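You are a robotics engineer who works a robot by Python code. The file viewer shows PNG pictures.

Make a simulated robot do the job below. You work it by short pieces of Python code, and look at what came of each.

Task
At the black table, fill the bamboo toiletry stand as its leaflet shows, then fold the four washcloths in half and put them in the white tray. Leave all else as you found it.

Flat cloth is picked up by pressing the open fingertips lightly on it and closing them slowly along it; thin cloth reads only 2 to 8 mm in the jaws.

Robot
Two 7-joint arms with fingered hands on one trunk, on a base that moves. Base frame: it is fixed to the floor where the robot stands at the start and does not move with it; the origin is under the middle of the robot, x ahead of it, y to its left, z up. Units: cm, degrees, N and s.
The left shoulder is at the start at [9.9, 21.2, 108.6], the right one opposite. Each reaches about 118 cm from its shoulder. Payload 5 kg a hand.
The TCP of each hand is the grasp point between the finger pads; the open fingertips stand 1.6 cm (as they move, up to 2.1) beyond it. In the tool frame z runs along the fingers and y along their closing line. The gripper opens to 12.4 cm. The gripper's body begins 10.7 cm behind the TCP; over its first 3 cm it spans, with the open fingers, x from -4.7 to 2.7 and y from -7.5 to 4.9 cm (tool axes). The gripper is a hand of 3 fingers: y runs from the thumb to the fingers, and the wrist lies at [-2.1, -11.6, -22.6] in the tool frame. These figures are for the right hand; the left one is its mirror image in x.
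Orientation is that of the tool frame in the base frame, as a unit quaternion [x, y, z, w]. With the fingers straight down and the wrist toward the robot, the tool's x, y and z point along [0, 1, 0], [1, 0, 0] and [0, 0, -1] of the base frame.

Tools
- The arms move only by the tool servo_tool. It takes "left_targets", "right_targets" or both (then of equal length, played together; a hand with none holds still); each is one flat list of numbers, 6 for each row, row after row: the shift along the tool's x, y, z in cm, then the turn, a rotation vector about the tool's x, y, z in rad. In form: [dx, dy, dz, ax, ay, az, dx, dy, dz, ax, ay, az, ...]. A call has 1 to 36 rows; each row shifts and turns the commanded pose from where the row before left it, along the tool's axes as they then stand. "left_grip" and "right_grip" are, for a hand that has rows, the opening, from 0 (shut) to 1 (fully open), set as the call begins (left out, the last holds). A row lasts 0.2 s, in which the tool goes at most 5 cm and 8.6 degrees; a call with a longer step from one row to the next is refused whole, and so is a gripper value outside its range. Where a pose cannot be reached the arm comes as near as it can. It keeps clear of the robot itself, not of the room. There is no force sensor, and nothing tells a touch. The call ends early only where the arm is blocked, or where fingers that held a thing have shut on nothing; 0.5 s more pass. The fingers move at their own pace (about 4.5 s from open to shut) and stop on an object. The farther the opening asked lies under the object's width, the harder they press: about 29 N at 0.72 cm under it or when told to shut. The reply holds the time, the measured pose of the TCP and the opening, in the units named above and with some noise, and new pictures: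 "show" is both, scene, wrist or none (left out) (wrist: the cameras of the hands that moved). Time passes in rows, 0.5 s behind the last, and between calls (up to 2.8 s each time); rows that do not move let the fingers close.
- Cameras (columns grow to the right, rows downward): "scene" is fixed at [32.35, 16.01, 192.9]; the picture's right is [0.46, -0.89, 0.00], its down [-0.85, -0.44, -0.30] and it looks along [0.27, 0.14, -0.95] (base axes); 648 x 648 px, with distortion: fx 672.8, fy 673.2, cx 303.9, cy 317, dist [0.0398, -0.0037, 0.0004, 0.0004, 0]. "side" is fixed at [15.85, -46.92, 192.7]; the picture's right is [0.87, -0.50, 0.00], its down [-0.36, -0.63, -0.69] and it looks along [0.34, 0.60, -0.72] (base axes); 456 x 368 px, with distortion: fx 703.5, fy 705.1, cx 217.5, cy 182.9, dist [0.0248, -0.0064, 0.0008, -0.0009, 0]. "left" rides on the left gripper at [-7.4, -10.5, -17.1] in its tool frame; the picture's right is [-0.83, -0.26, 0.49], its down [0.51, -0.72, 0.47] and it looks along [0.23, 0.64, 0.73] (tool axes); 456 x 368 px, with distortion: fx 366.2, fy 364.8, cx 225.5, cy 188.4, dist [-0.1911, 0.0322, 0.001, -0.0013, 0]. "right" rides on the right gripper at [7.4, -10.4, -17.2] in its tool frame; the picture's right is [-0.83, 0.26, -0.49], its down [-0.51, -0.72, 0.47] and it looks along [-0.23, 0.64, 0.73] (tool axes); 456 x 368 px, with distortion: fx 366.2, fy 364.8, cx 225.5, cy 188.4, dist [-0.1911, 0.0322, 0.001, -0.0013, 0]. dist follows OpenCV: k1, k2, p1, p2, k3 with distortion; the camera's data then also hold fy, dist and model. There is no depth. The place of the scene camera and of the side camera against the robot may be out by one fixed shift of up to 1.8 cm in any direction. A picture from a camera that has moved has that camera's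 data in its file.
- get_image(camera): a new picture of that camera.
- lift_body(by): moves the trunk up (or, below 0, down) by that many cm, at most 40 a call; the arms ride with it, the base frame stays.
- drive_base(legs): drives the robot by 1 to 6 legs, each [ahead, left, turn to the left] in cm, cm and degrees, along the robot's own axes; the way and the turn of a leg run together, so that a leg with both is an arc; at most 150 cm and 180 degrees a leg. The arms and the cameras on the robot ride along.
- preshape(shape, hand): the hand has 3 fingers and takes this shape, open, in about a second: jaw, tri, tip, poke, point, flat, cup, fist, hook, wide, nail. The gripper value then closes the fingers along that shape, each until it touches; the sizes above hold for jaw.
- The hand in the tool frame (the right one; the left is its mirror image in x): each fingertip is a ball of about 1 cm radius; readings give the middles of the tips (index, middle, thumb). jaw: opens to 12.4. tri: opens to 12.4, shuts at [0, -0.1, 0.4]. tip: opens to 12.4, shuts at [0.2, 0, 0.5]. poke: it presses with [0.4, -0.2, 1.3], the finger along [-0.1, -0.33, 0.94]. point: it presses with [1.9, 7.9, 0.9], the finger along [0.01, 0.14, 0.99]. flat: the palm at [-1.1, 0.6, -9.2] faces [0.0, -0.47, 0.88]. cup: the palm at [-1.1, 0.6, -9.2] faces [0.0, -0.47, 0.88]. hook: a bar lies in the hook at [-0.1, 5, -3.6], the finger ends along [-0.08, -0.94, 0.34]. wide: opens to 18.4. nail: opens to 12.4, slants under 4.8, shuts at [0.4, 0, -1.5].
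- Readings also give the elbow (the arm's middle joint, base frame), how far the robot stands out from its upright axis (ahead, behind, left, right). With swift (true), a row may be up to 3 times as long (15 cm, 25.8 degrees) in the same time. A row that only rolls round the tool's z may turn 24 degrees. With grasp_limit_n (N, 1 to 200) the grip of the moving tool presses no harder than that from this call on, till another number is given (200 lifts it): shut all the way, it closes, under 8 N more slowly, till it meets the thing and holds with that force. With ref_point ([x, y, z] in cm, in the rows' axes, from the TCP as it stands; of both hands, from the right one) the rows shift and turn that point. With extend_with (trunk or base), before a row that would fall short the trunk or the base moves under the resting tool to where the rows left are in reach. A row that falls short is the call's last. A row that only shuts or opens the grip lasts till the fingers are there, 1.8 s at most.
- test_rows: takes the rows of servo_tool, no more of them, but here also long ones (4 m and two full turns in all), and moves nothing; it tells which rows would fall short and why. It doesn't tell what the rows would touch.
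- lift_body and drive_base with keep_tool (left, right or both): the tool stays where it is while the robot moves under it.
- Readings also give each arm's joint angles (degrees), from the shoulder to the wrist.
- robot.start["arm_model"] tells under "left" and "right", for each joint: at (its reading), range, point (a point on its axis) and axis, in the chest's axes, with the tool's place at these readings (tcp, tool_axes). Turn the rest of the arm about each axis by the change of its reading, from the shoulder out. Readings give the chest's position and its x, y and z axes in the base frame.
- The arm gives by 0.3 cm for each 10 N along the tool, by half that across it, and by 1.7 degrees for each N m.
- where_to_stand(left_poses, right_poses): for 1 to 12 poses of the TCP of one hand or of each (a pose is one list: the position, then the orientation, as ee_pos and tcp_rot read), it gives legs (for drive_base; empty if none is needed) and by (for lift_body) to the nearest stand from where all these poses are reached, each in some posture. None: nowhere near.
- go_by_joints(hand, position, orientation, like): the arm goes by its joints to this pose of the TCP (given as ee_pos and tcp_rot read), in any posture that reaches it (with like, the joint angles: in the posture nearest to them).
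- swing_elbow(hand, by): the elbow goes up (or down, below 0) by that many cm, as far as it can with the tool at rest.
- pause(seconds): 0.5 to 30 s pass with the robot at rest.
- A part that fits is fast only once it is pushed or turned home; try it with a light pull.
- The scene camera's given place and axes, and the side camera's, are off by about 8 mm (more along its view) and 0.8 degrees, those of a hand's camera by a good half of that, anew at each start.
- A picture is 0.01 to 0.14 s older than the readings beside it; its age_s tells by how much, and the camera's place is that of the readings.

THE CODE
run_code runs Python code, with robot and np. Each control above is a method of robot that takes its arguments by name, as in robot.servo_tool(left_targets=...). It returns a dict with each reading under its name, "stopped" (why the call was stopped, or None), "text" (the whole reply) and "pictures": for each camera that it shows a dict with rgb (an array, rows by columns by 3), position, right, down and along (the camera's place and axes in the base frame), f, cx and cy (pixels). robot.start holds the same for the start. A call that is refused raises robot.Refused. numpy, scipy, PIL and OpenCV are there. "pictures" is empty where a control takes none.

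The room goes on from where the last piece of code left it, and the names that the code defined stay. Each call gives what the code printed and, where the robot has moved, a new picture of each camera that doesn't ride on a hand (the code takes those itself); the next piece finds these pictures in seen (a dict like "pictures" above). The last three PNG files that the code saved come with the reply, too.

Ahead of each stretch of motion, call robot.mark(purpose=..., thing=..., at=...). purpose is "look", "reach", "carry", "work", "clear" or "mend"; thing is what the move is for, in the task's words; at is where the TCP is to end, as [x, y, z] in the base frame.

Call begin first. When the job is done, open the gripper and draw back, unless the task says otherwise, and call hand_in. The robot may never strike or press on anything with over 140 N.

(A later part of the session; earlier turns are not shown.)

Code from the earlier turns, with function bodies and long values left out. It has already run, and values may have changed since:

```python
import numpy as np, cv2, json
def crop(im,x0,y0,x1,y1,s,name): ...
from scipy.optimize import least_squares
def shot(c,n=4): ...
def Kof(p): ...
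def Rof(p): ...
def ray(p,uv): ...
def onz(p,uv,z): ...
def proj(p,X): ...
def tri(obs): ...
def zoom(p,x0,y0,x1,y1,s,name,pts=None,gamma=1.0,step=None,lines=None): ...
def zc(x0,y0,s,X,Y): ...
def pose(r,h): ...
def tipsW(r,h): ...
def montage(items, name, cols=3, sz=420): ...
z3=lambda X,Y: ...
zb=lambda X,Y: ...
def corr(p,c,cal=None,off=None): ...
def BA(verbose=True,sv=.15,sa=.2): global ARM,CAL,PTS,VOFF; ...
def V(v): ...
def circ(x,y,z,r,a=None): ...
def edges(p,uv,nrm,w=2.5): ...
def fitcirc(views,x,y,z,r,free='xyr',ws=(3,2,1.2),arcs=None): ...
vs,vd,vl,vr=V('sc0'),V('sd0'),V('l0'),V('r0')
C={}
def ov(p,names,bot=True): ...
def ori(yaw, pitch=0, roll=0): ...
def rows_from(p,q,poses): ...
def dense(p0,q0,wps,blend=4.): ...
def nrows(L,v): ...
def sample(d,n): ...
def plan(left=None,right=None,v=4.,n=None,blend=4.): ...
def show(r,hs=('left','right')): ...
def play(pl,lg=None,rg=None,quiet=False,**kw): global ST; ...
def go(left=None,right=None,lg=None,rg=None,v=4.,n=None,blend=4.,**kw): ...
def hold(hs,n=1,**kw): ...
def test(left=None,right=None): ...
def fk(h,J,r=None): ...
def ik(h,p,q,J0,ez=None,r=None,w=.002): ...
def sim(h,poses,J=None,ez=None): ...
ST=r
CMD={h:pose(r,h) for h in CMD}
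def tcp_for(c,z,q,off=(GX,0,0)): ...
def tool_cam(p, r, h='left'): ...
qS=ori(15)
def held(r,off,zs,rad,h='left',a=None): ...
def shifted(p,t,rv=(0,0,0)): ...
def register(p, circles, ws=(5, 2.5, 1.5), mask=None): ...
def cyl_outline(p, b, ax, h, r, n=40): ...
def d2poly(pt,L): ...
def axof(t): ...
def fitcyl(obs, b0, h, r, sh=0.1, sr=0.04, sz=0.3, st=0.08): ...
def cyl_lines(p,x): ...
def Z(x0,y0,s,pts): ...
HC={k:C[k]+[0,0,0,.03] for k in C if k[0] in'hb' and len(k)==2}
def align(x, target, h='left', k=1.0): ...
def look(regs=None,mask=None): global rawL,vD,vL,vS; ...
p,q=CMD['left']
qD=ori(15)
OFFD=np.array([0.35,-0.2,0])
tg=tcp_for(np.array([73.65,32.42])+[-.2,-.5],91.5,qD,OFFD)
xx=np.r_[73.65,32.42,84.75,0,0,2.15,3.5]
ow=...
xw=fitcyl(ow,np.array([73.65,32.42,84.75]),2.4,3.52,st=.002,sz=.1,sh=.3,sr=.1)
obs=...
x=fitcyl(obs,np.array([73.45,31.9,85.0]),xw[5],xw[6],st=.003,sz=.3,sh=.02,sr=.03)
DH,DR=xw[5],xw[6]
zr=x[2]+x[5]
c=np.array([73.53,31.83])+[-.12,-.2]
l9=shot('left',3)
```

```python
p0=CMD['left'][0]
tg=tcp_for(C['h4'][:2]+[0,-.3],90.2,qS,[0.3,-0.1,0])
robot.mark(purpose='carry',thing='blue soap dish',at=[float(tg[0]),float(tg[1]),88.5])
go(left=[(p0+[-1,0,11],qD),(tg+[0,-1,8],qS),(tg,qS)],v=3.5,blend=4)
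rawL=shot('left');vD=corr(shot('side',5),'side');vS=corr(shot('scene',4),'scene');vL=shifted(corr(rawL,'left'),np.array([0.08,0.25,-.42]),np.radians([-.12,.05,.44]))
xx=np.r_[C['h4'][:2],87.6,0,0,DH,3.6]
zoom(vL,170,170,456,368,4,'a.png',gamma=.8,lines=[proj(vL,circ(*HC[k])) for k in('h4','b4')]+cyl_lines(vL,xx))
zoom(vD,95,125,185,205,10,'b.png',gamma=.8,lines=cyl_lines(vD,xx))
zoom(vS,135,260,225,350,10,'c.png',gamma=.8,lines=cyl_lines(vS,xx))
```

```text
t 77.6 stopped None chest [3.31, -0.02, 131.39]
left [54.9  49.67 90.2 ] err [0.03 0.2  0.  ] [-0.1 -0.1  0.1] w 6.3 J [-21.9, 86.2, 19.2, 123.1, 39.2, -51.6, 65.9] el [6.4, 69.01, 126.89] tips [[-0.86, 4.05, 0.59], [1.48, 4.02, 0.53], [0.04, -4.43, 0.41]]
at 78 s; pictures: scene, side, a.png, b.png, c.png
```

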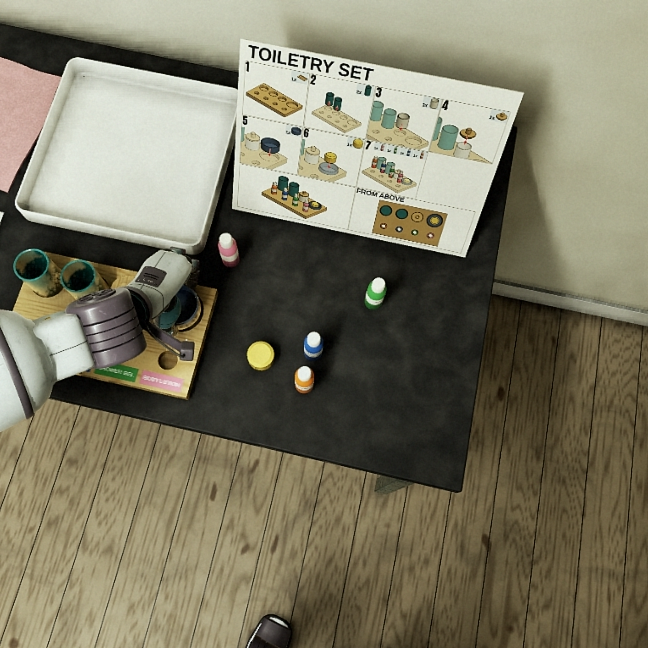

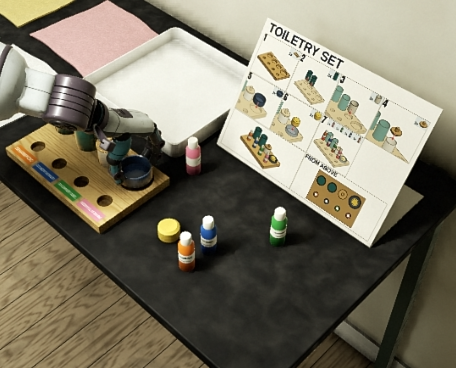

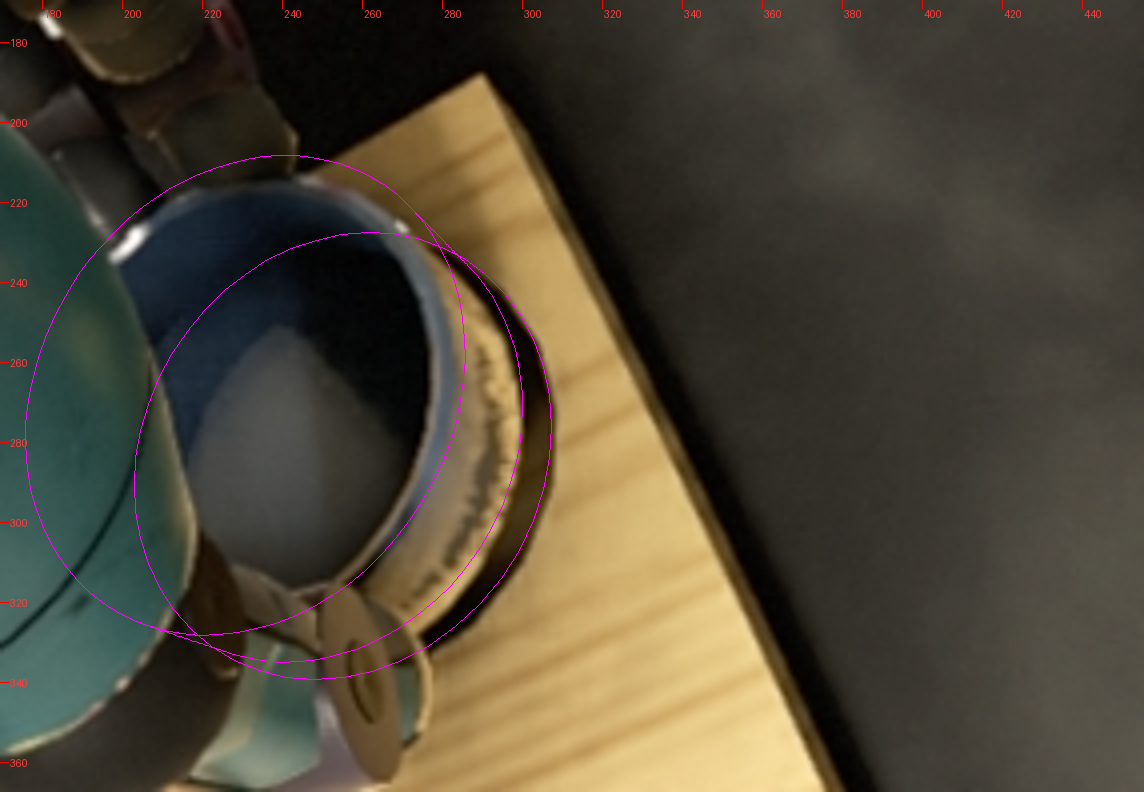

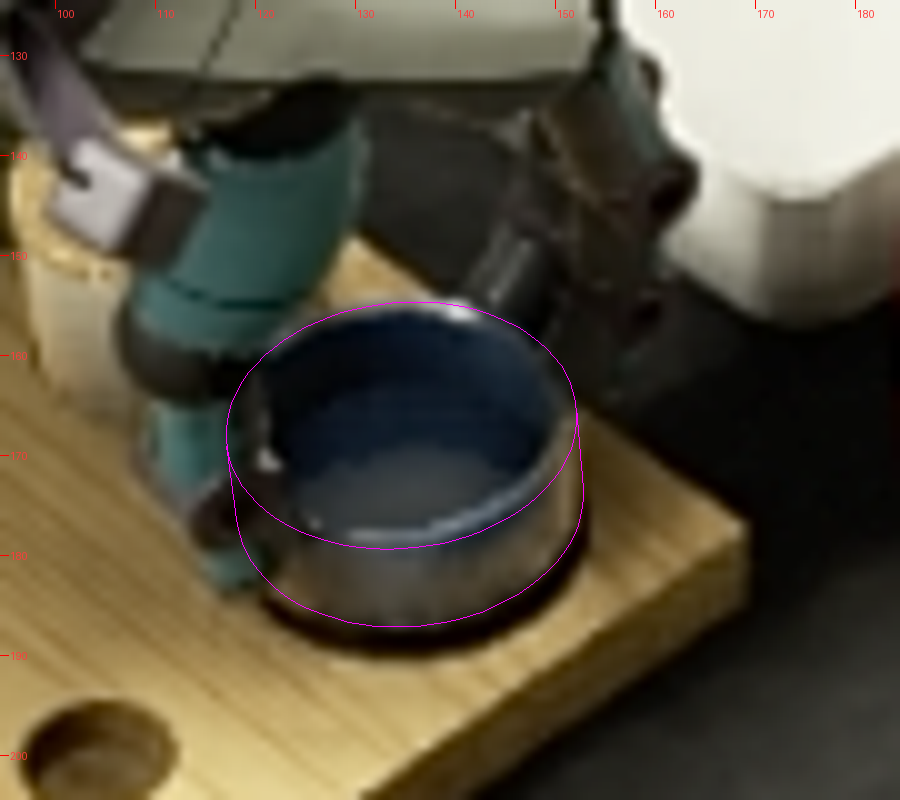

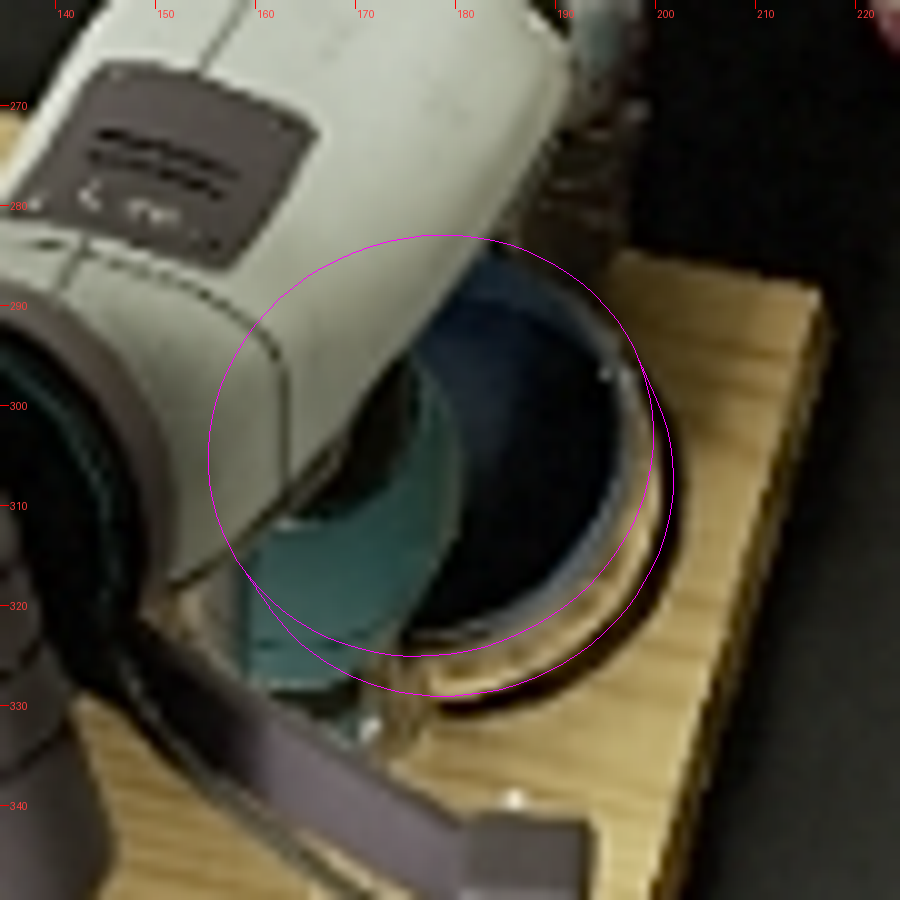

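```python
vL2=shifted(vL,np.array([-0.03,0.06,0]))
obs=[(vL2,'rim',Z(170,170,4,[(150,210),(215,184),(290,177),(360,196),(415,243),(446,310),(449,400),(420,490),(380,552)]),1),
(vL2,'out',Z(170,170,4,[(460,275),(502,335),(521,410),(512,490),(478,565),(430,620)]),.8),
(vD,'rim',Z(95,125,10,[(400,302),(470,310),(540,355),(330,316),(400,546),(490,518)]),.7),
(vD,'out',Z(95,125,10,[(580,480),(565,550),(500,605),(410,627),(330,618)]),.6),
(vS,'out',Z(135,260,10,[(660,440),(662,510),(635,590),(580,650),(510,687),(450,698)]),.5),
(vS,'rim',Z(135,260,10,[(500,252),(570,285),(620,340)]),.7)]
x=fitcyl(obs,np.array([*C['h4'][:2],87.6]),DH,3.6,sr=.06);print(C['h4'])
```

```text
bottom [54.55 50.26 87.22] +- [0.06 0.07 0.13] tilt deg [0.8 2.5] +- [1.3 1. ] h,r [2.42 3.64] rms 0.7
[54.69847411 50.0290468  86.61        3.68324976]
at 78 s; pictures: none, as the robot has not moved
```

```python
hx=C['h4'][:2]+[0,.05]
go(left=[align(x,[*hx,86.9],k=.5),align(x,[*hx,85.6],k=.5)],v=.7,blend=.3)
look()
xx=np.r_[C['h4'][:2],85.6,0,0,2.4,3.62]
montage([(vL,260,270,70),(vD,135,170,28,None,cyl_lines(vD,xx)),(vD,135,170,28),(vS,182,308,32,None,cyl_lines(vS,xx))],'a.png',cols=2,sz=500)
```

```text
t 79.1 stopped None chest [3.32, 0.0, 131.39]
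left [54.99 49.43 88.55] err [-0.01  0.21 -0.01] [0.2 0.2 0.1] w 6.3 J [-23.1, 90.8, 15.6, 122.8, 34.6, -49.4, 73.2] el [8.8, 68.98, 129.51] tips [[-0.86, 4.05, 0.59], [1.48, 4.02, 0.53], [0.04, -4.43, 0.41]]
at 79 s; pictures: scene, side, a.png
```

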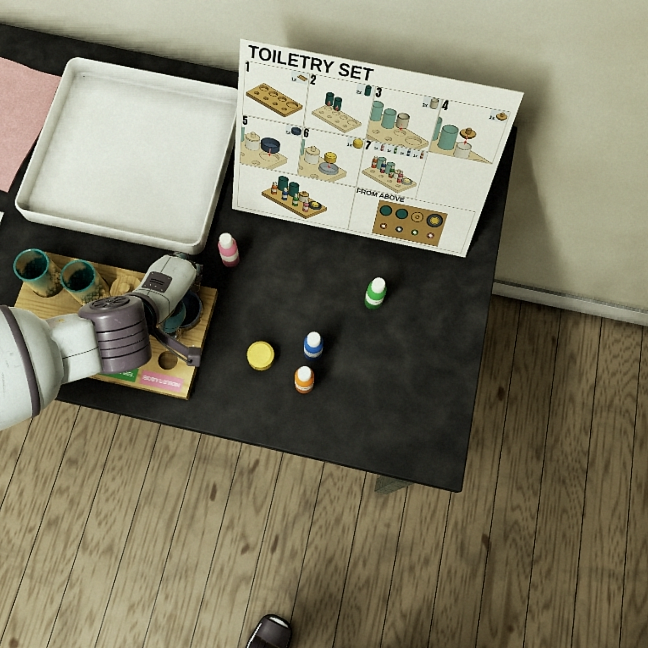

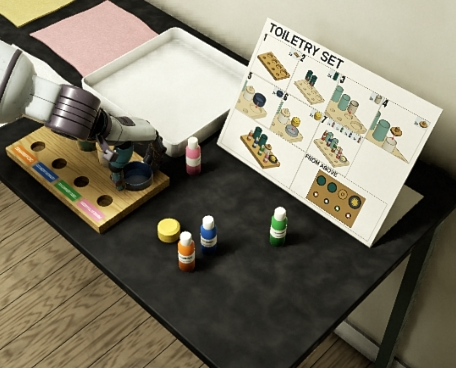

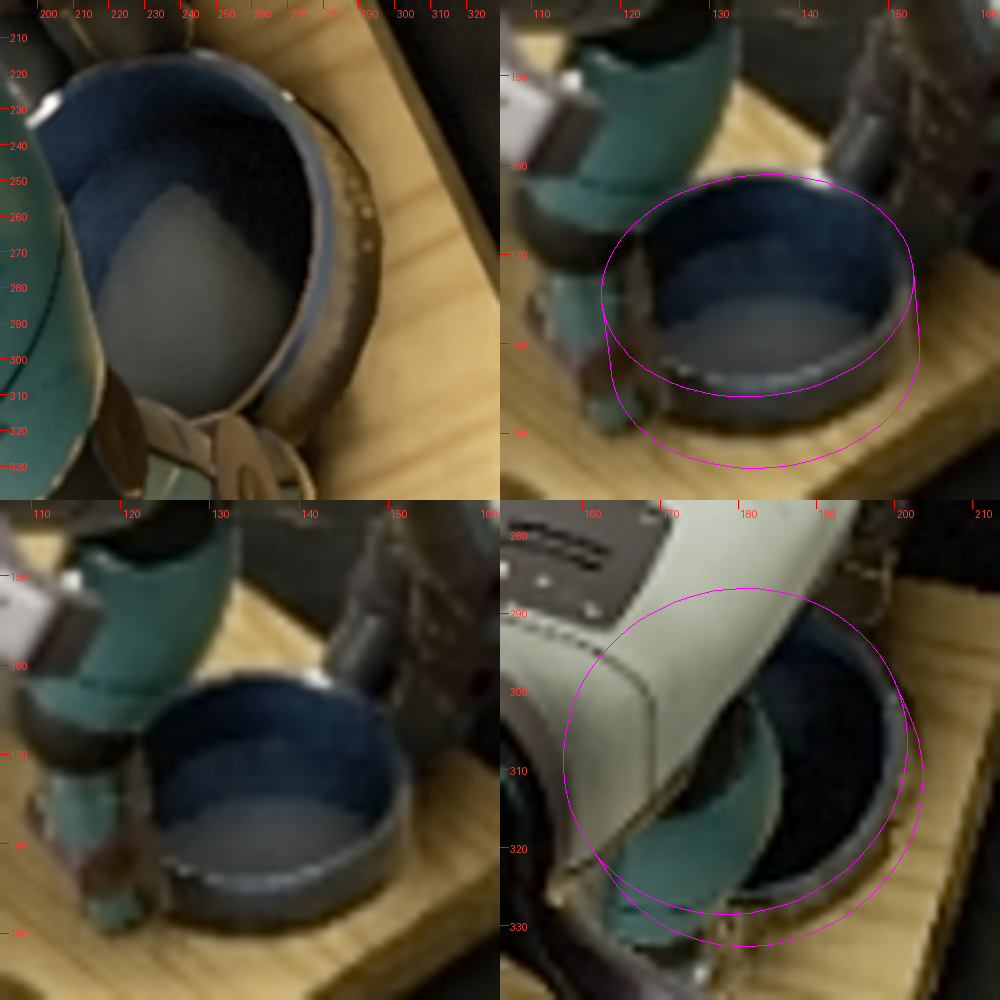

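```python
p,q=CMD['left']
robot.mark(purpose='clear',thing='blue soap dish',at=[float(p[0]),float(p[1]),95.])
hold(['left'],1,lg=8.4,quiet=True)
qO=ori(15)
tg=tcp_for(np.array([54.24,34.61])+[-.2,-.55],91.5,qO,OFFD)
robot.mark(purpose='reach',thing='yellow soap',at=[float(tg[0]),float(tg[1]),87.3])
go(left=[(p+[0,0,7],q),(tg+[0,1,4],qO),(tg,qO)],v=3.5,blend=4,lg=8.4)
look()
xx=np.r_[54.15,34.25,85.05,0,0,2.6,2.2]
zoom(vL,170,170,400,368,5,'a.png',gamma=.8,lines=cyl_lines(vL,xx))
xx=np.r_[C['h4'][:2],85.55,0,0,2.4,3.62]
zoom(vD,100,140,210,260,8,'b.png',gamma=.7,pts=proj(vD,tipsW(ST,'left')),lines=cyl_lines(vD,xx))
```

```text
t 83.0 stopped None chest [3.34, 0.0, 131.26]
left [54.38 33.91 91.52] err [0.06 0.14 0.02] [0.  0.  0.1] w 8.4 J [-37.1, 112.7, 25.8, 134.2, 30.4, -58.8, 103.6] el [23.69, 64.7, 138.48] tips [[-0.96, 5.13, 0.53], [1.61, 5.12, 0.59], [-0.05, -5.32, 0.48]]
at 83 s; pictures: scene, side, a.png, b.png
```

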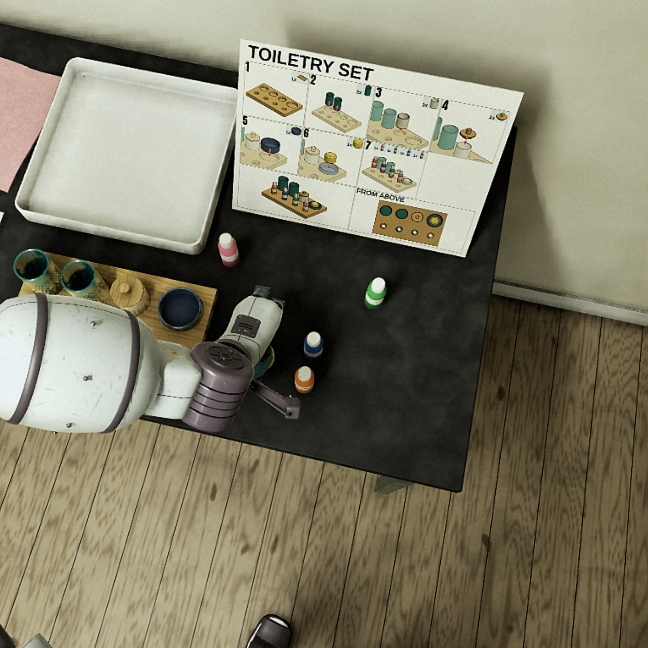

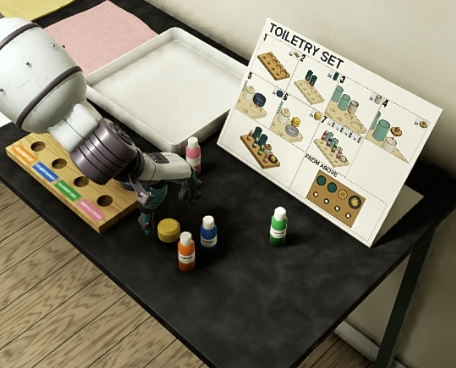

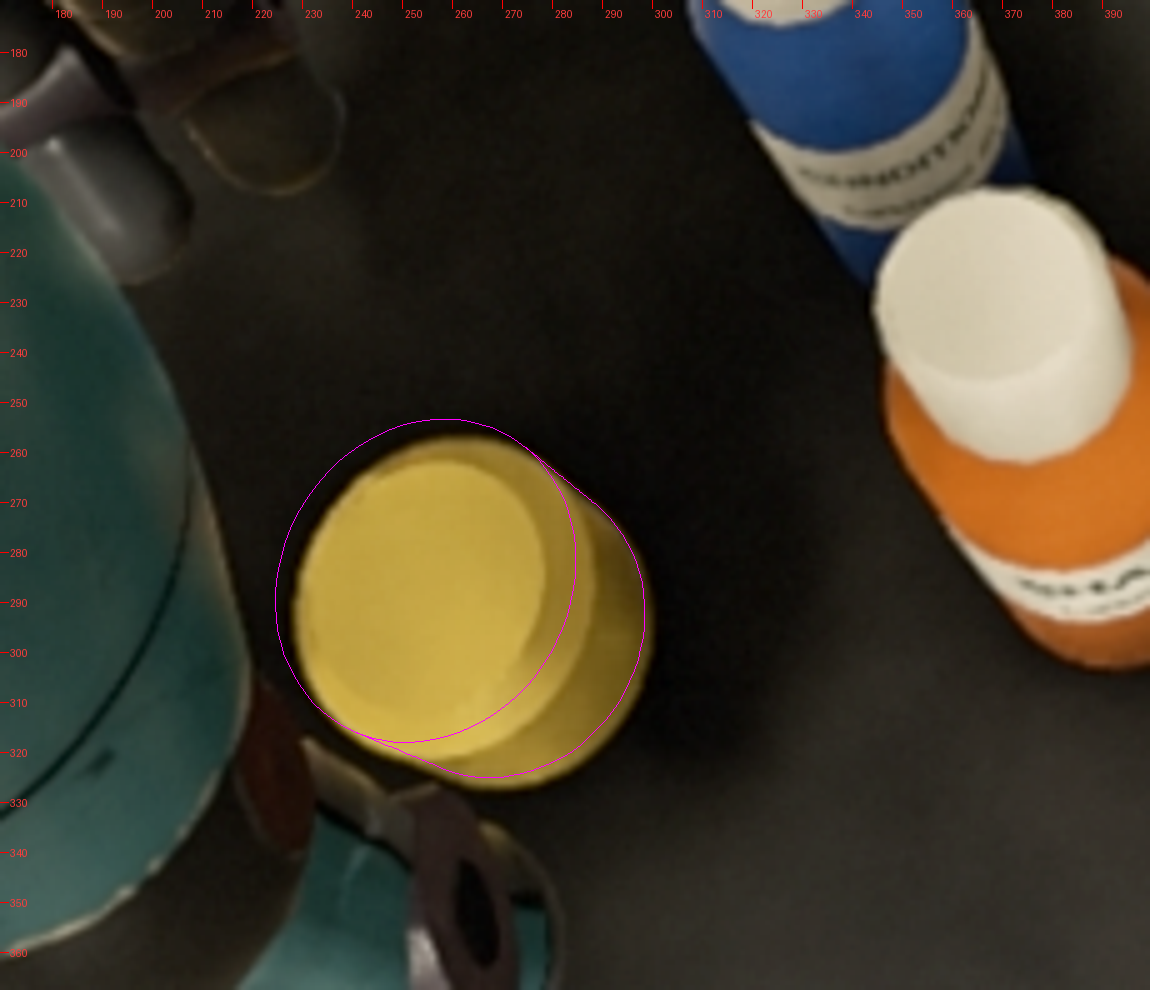

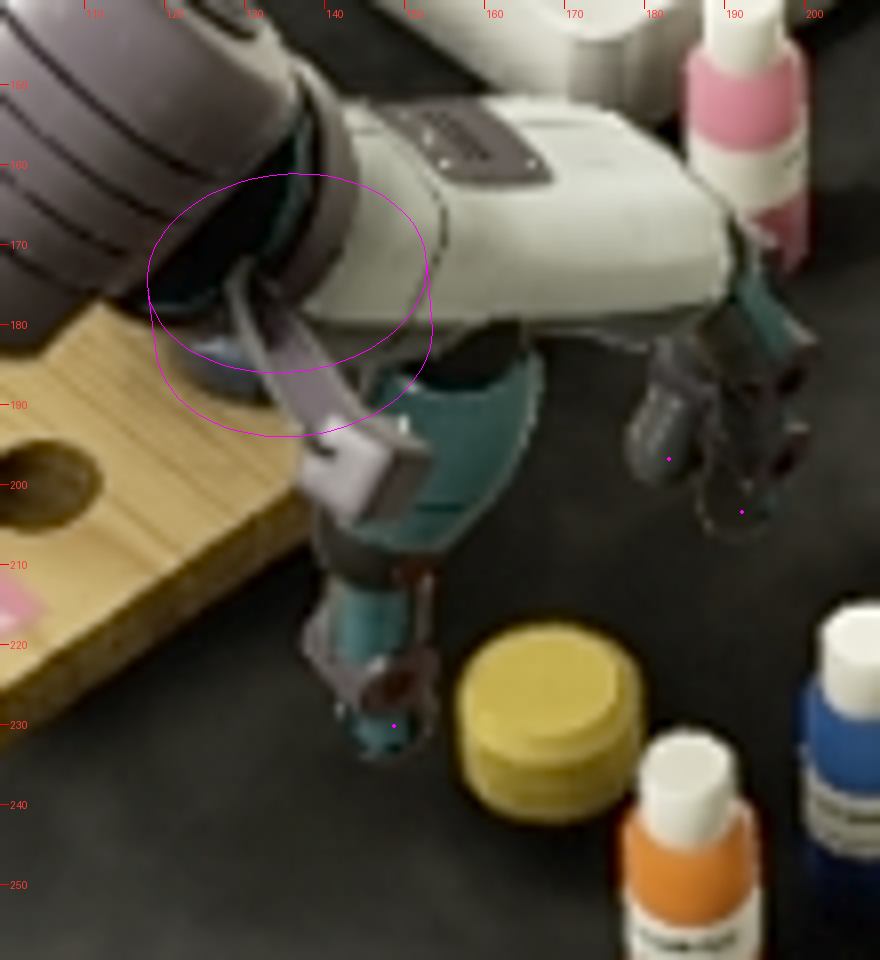

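```python
obs=[(vL,'rim',Z(170,170,5,[(465,435),(530,452),(578,510),(595,585),(575,665),(520,730),(440,762),(360,742),(400,447)]),1),
(vL,'out',Z(170,170,5,[(600,500),(640,560),(653,625),(635,700),(585,760),(510,789),(440,780)]),.7)]
x=fitcyl(obs,np.array([54.15,34.25,85.15]),1.9,2.2,st=.003,sz=.15,sh=.2)
c=x[:2]+[-.05,-.12]
go(left=[(tcp_for(c,87.2,qO,OFFD),qO)],lg=6.2,n=5)
hold(['left'],1,lg=0,grasp_limit_n=10)
if 3<ST['left_gripper_width']<4.4:
    p0=CMD['left'][0]
    tg=tcp_for(C['h4'][:2]+[-.03,-.45],90.6,qS,[0.3,-0.2,0])
    robot.mark(purpose='carry',thing='yellow soap',at=[float(tg[0]),float(tg[1]),89.8])
    go(left=[(p0+[0,0,7],qO),(tg+[0,-1,3.6],qS),(tg,qS)],v=3.5,blend=3)
    look()
    montage([(vL,260,270,70),(vD,135,170,28),(vS,182,308,32)],'a.png',cols=3,sz=450)
```

```text
bottom [53.97 34.13 85.19] +- [0.06 0.07 0.15] tilt deg [-0.  0.] +- [0.2 0.2] h,r [2.16 2.23] rms 0.54
t 84.4 stopped None chest [3.36, -0.01, 131.26]
left [54.29 33.95 87.22] err [0.09 0.23 0.02] [-0.1  0.1  0.2] w 6.16 J [-44.2, 114.7, 26.9, 131.7, 24.5, -57.7, 108.7] el [26.01, 63.91, 136.9] tips [[-0.85, 4.02, 0.5], [1.48, 4.14, 0.5], [-0.04, -4.14, 0.38]]
t 86.3 stopped None chest [3.37, 0.0, 131.26]
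left [54.29 33.96 87.21] err [0.09 0.24 0.01] [-0.1  0.1  0.1] w 3.39 J [-44.2, 114.7, 26.9, 131.7, 24.4, -57.6, 108.7] el [25.98, 64.01, 136.79] tips [[-0.76, 2.63, 0.54], [1.65, 2.64, 0.5], [-0.02, -2.97, 0.38]]
t 88.8 stopped None chest [3.28, 0.02, 131.43]
left [54.98 49.6  90.67] err [0.04 0.26 0.07] [ 0.1 -0.2  0.2] w 3.46 J [-18.6, 85.5, 16.9, 123.4, 39.6, -52.7, 65.0] el [6.21, 68.91, 126.52] tips [[-0.76, 2.63, 0.54], [1.55, 2.57, 0.45], [-0.02, -2.97, 0.38]]
at 89 s; pictures: scene, side, a.png
```

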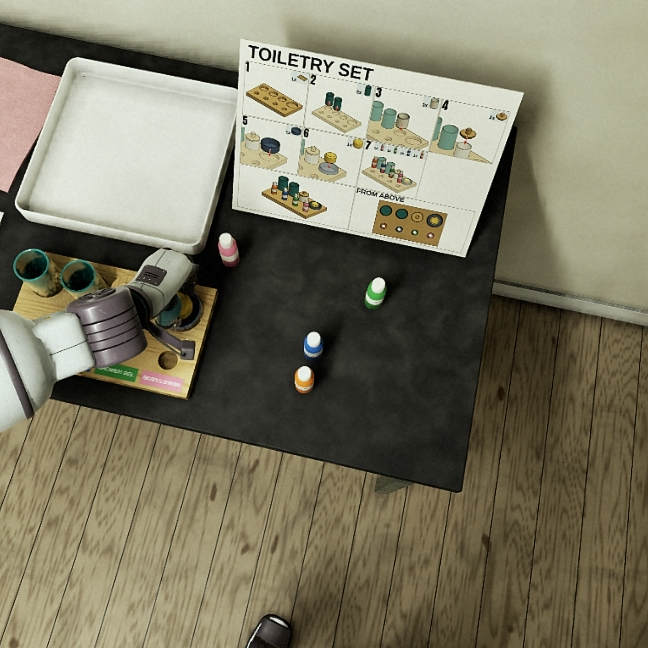

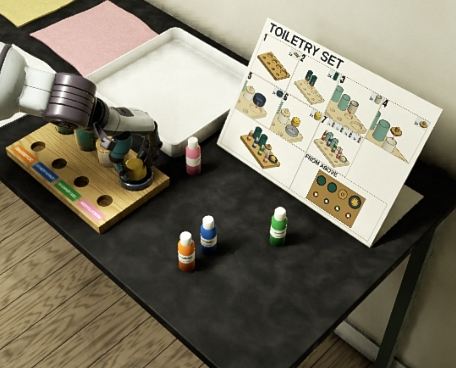

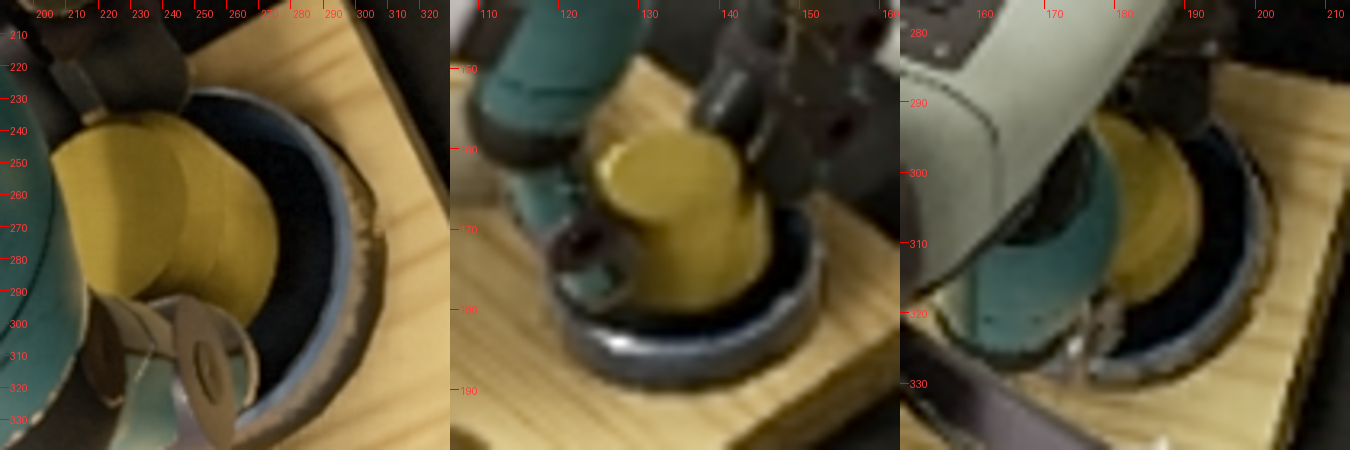

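```python
p,q=CMD['left']
go(left=[(p+[0,-.05,-.8],q)],n=2)
p,q=CMD['left']
robot.mark(purpose='clear',thing='yellow soap',at=[float(p[0]),float(p[1]),99.])
hold(['left'],1,lg=5.6)
l9=shot('left',2)
qO=ori(15)
OFFB=np.array([0.35,-0.2,0])
tg=tcp_for(C['orange'][:2]+[-.3,-.65],97.0,qO,OFFB)
robot.mark(purpose='reach',thing='orange shampoo bottle',at=[float(tg[0]),float(tg[1]),90.5])
go(left=[(p+[0,0,9],q),(tg+[0,1,3],qO),(tg,qO)],v=3.5,blend=4,lg=5.6)
look()
xx=np.r_[53.55,25.7,85.1,0,0,6.3,1.5];xk=np.r_[53.55,25.7,91.7,0,0,2,1.0]
zoom(vL,150,130,400,368,4,'a.png',gamma=.8,lines=cyl_lines(vL,xx)+cyl_lines(vL,xk))
zoom(vD,150,200,230,285,9,'b.png',gamma=.7,pts=proj(vD,tipsW(ST,'left')))
montage([(l9,260,270,70),(vD,135,170,28),(vS,182,308,32)],'c.png',cols=3,sz=450)
```

```text
t 89.4 stopped None chest [3.29, 0.02, 131.43]
left [55.05 49.52 89.93] err [0.11 0.23 0.13] [ 0.1 -0.2  0.2] w 3.46 J [-18.6, 87.0, 15.1, 123.0, 38.3, -51.3, 67.3] el [6.9, 69.0, 127.3] tips [[-0.76, 2.63, 0.54], [1.55, 2.57, 0.45], [-0.02, -2.97, 0.38]]
t 91.0 stopped None chest [3.28, 0.01, 131.43]
left [55.02 49.52 89.94] err [0.08 0.23 0.14] [ 0.1 -0.2  0.2] w 5.32 J [-18.6, 87.0, 15.1, 123.0, 38.4, -51.3, 67.3] el [6.9, 69.0, 127.3] tips [[-0.86, 3.71, 0.55], [1.62, 3.67, 0.48], [0.08, -3.9, 0.41]]
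t 94.1 stopped None chest [3.25, 0.02, 131.44]
left [53.79 25.49 96.99] err [ 0.06  0.21 -0.01] [0.1 0.1 0.1] w 5.35 J [-37.5, 123.2, 33.5, 139.4, 38.5, -66.7, 111.5] el [30.28, 60.1, 143.1] tips [[-0.86, 3.71, 0.55], [1.62, 3.67, 0.48], [0.08, -3.9, 0.41]]
at 94 s; pictures: scene, side, a.png, b.png, c.png
```

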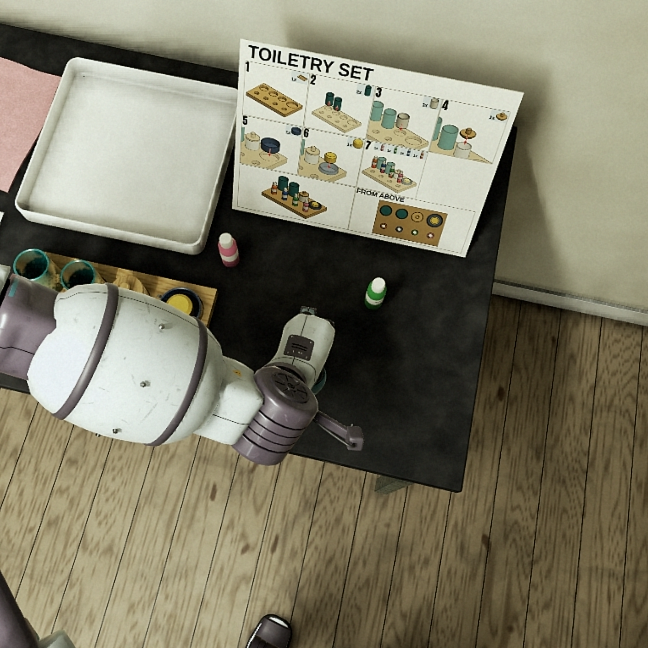

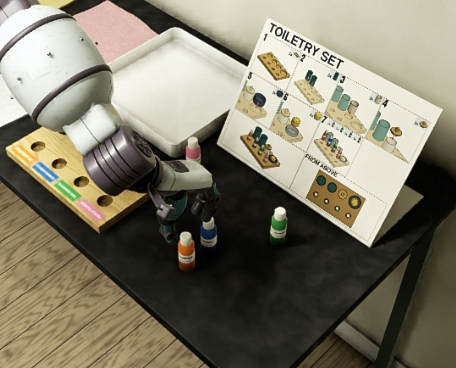

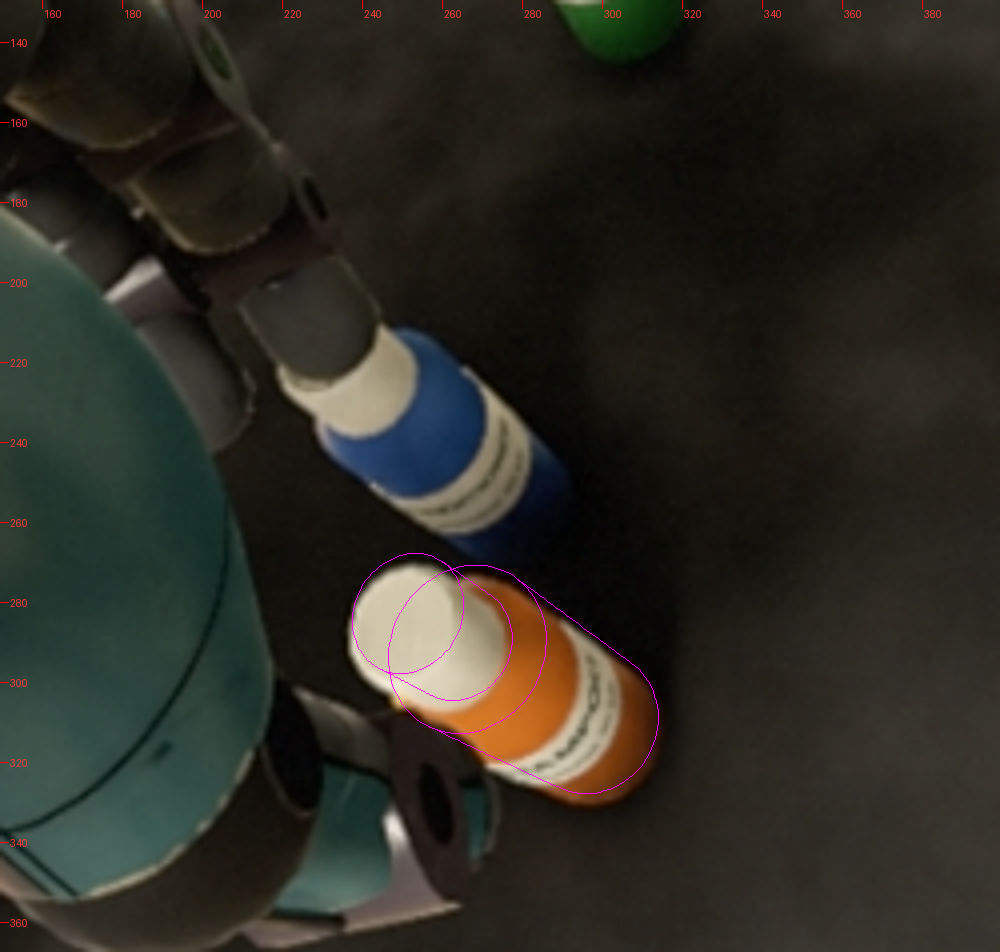

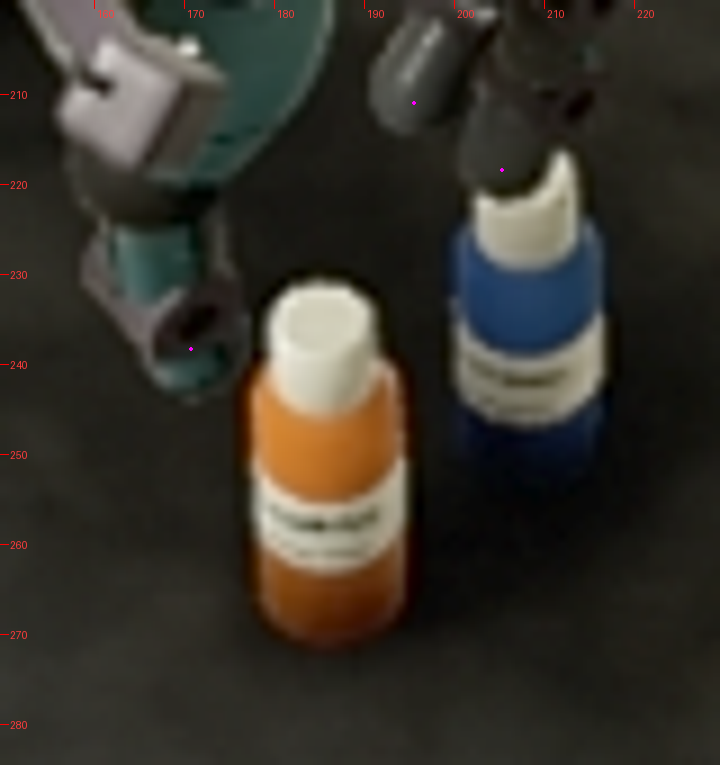

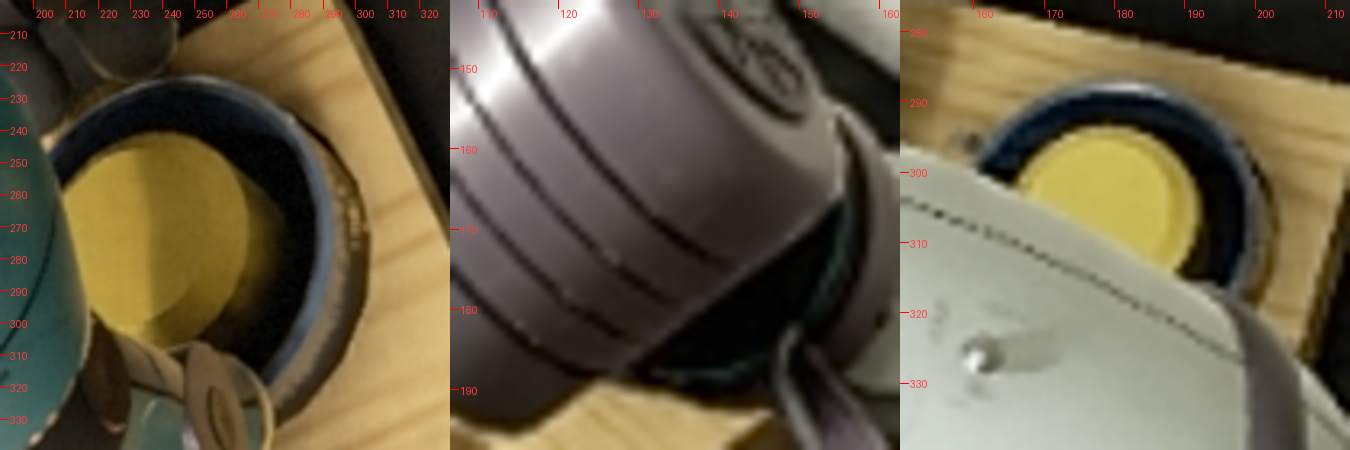

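```python
def fitbottle(obs,b0,sz=.2,st=.08,geo=None):
    # obs: (view,'cap'|'body',pts,sigma); cap r, body r free with priors
    def parts(p,x):
        ax=axof(x[3:5]);b=x[:3]
        return cyl_outline(p,b,ax,6.0,x[6]),cyl_outline(p,b+ax*(x[5]-2.0),ax,2.0,x[7])
    def f(x):
        o=[]
        for p,k,pts,sg in obs:
            B,K=parts(p,x)
            Ls=[proj(p,B[j]) for j in('s1','s2','bot')] if k=='body' else [proj(p,K[j]) for j in('s1','s2','rim')] if k=='cap' else [proj(p,K['rim'])]
            for pt in pts: o.append(min((d2poly(pt,L) for L in Ls),key=abs)/sg)
        return np.r_[o,(x[5]-BG[0])/.08,(x[6]-BG[1])/.025,(x[7]-BG[2])/.025,(x[2]-b0[2])/sz,x[3:5]/st,(x[:2]-b0[:2])/1.]
    s=least_squares(f,np.r_[b0,0,0,BG],loss='soft_l1');x=s.x
    sd_=np.sqrt(np.diag(np.linalg.inv(s.jac.T@s.jac)))
    print('bottom',x[:3].round(2),'+-',sd_[:3].round(2),'tilt deg',np.degrees(x[3:5]).round(1),'+-',np.degrees(sd_[3:5]).round(1),'geo',x[5:].round(2),'rms',np.sqrt((s.fun**2).mean()).round(2))
    return x
BG=[8.55,1.5,1.0]
def bot_lines(p,x):
    ax=axof(x[3:5]);b=x[:3];B=cyl_outline(p,b,ax,6.0,x[6]);K=cyl_outline(p,b+ax*(x[5]-2.0),ax,2.0,x[7])
    return [proj(p,B[j]) for j in('s1','s2','bot')]+[proj(p,v) for v in K.values()]
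obs=[(vL,'cap',Z(150,130,4,[(410,564),(370,582),(349,630),(365,672),(450,580),(490,612)]),.7),
(vL,'body',Z(150,130,4,[(530,592),(580,629),(620,660),(657,720),(640,780),(590,805),(530,788),(490,765)]),.8)]
x=fitbottle(obs,np.array([53.5,25.7,85.1]),st=.004,sz=.15)
c=x[:2]+[-.05,-.2];ztop=x[2]+x[5];print(ztop)
go(left=[(tcp_for(c,95.3,qO,OFFB),qO),(tcp_for(c,93.15,qO,OFFB),qO)],lg=3.0,n=7,blend=.5)
hold(['left'],1,lg=0,grasp_limit_n=12)
l9=shot('left',3);zoom(l9,150,130,400,368,4,'a.png',gamma=.7)
```

```text
bottom [53.35 25.71 85.18] +- [0.06 0.08 0.16] tilt deg [0. 0.] +- [0.2 0.2] geo [8.57 1.53 1.  ] rms 0.75
93.75680201657654
t 95.9 stopped None chest [3.27, 0.01, 131.44]
left [53.65 25.43 93.13] err [ 0.06  0.2  -0.02] [-0.1  0.1  0.1] w 3.04 J [-43.0, 124.5, 33.2, 137.9, 33.0, -66.4, 115.1] el [32.12, 59.51, 141.0] tips [[-0.98, 2.54, 0.47], [1.62, 2.52, 0.53], [0.09, -2.57, 0.26]]
t 97.5 stopped None chest [3.28, 0.01, 131.43]
left [53.66 25.44 93.11] err [ 0.07  0.21 -0.04] [-0.1  0.1  0.1] w 1.29 J [-43.0, 124.5, 33.2, 137.9, 33.0, -66.4, 115.1] el [32.12, 59.51, 141.0] tips [[-0.74, 1.12, 0.42], [1.66, 1.47, 0.58], [-0.06, -1.78, 0.24]]
at 98 s; pictures: scene, side, a.png
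```

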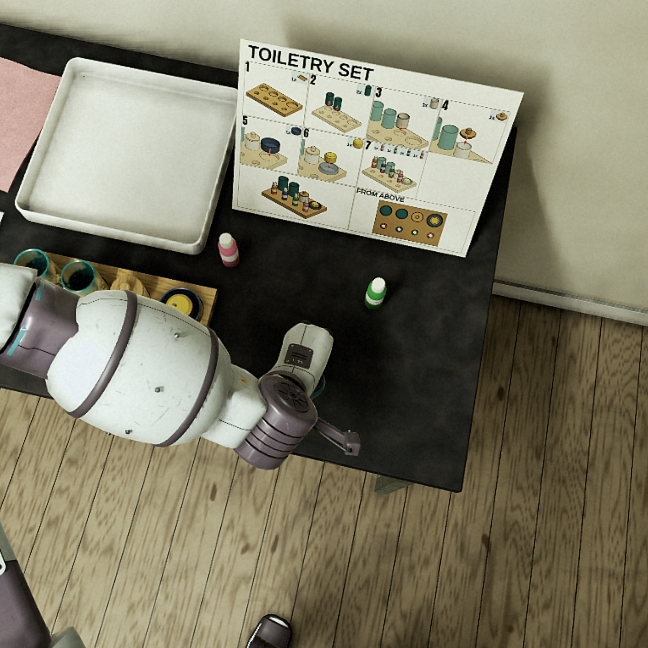

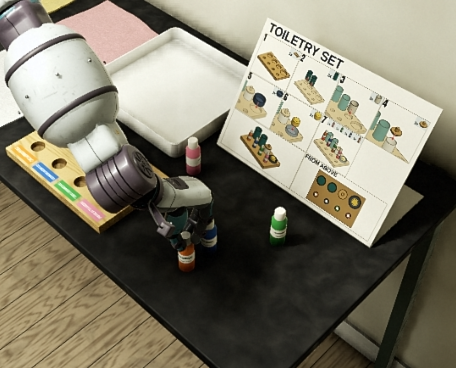

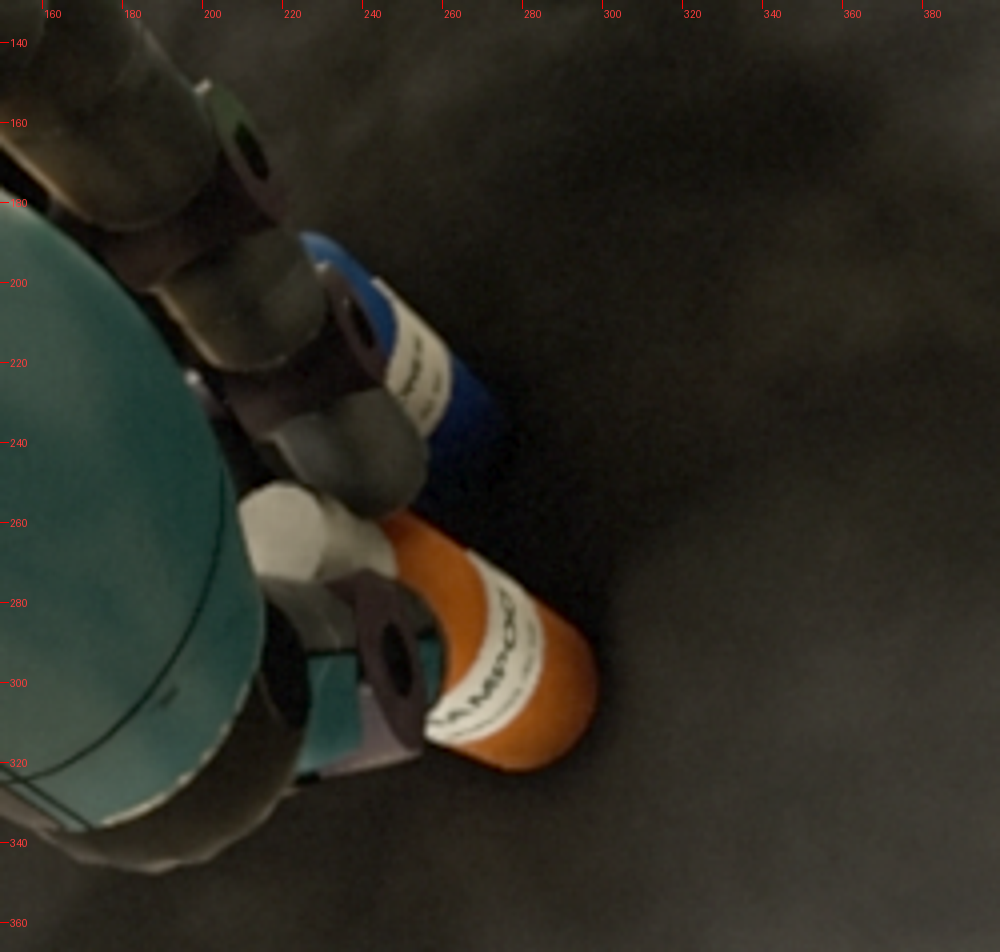

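```python
p0=CMD['left'][0]
tg=tcp_for(C['b1'][:2]+[0,-.2],96.1,qS,[0.3,-0.1,0])
robot.mark(purpose='carry',thing='orange shampoo bottle',at=[float(tg[0]),float(tg[1]),94.1])
go(left=[(p0+[-.5,0,7],qO),(tg+[0,0,4],qS),(tg,qS)],v=3.8,blend=3.5)
look(('b2','b3','h4'),lambda uv:uv[:,0]>315)
xx=np.r_[C['b1'][:2],87.6,0,0,BG]
def three(xx,lines=bot_lines,hs=()):
    u=proj(vD,xx[:3]+[0,0,3]);w=proj(vS,xx[:3]+[0,0,3])
    global OD,OS
    OD=(max(0,int(u[0])-35),int(u[1])-35);OS=(max(0,int(w[0])-35),int(w[1])-35)
    zoom(vL,190,200,400,368,5,'a.png',gamma=.8,lines=[proj(vL,circ(*HC[k])) for k in hs]+lines(vL,xx))
    zoom(vD,*OD,OD[0]+70,OD[1]+70,10,'b.png',gamma=.8,lines=lines(vD,xx))
    zoom(vS,*OS,OS[0]+70,OS[1]+70,10,'c.png',gamma=.8,lines=lines(vS,xx))
three(xx,hs=('b1','b2'))
```

```text
t 101.6 stopped None chest [3.29, 0.01, 131.43]
left [40.54 69.31 96.17] err [-0.03  0.26  0.07] [ 0.2 -0.1  0.1] w 0.91 J [-27.4, 50.9, 56.1, 117.4, 62.0, -65.6, 9.5] el [-14.08, 60.21, 110.5] tips [[-0.84, 0.98, 0.45], [1.63, 1.47, 0.45], [-0.01, -1.82, 0.37]]
reg [ 0.03 -0.05  0.14] [0.1  0.09 0.56] n 94 med 0.12
at 102 s; pictures: scene, side, a.png, b.png, c.png
```

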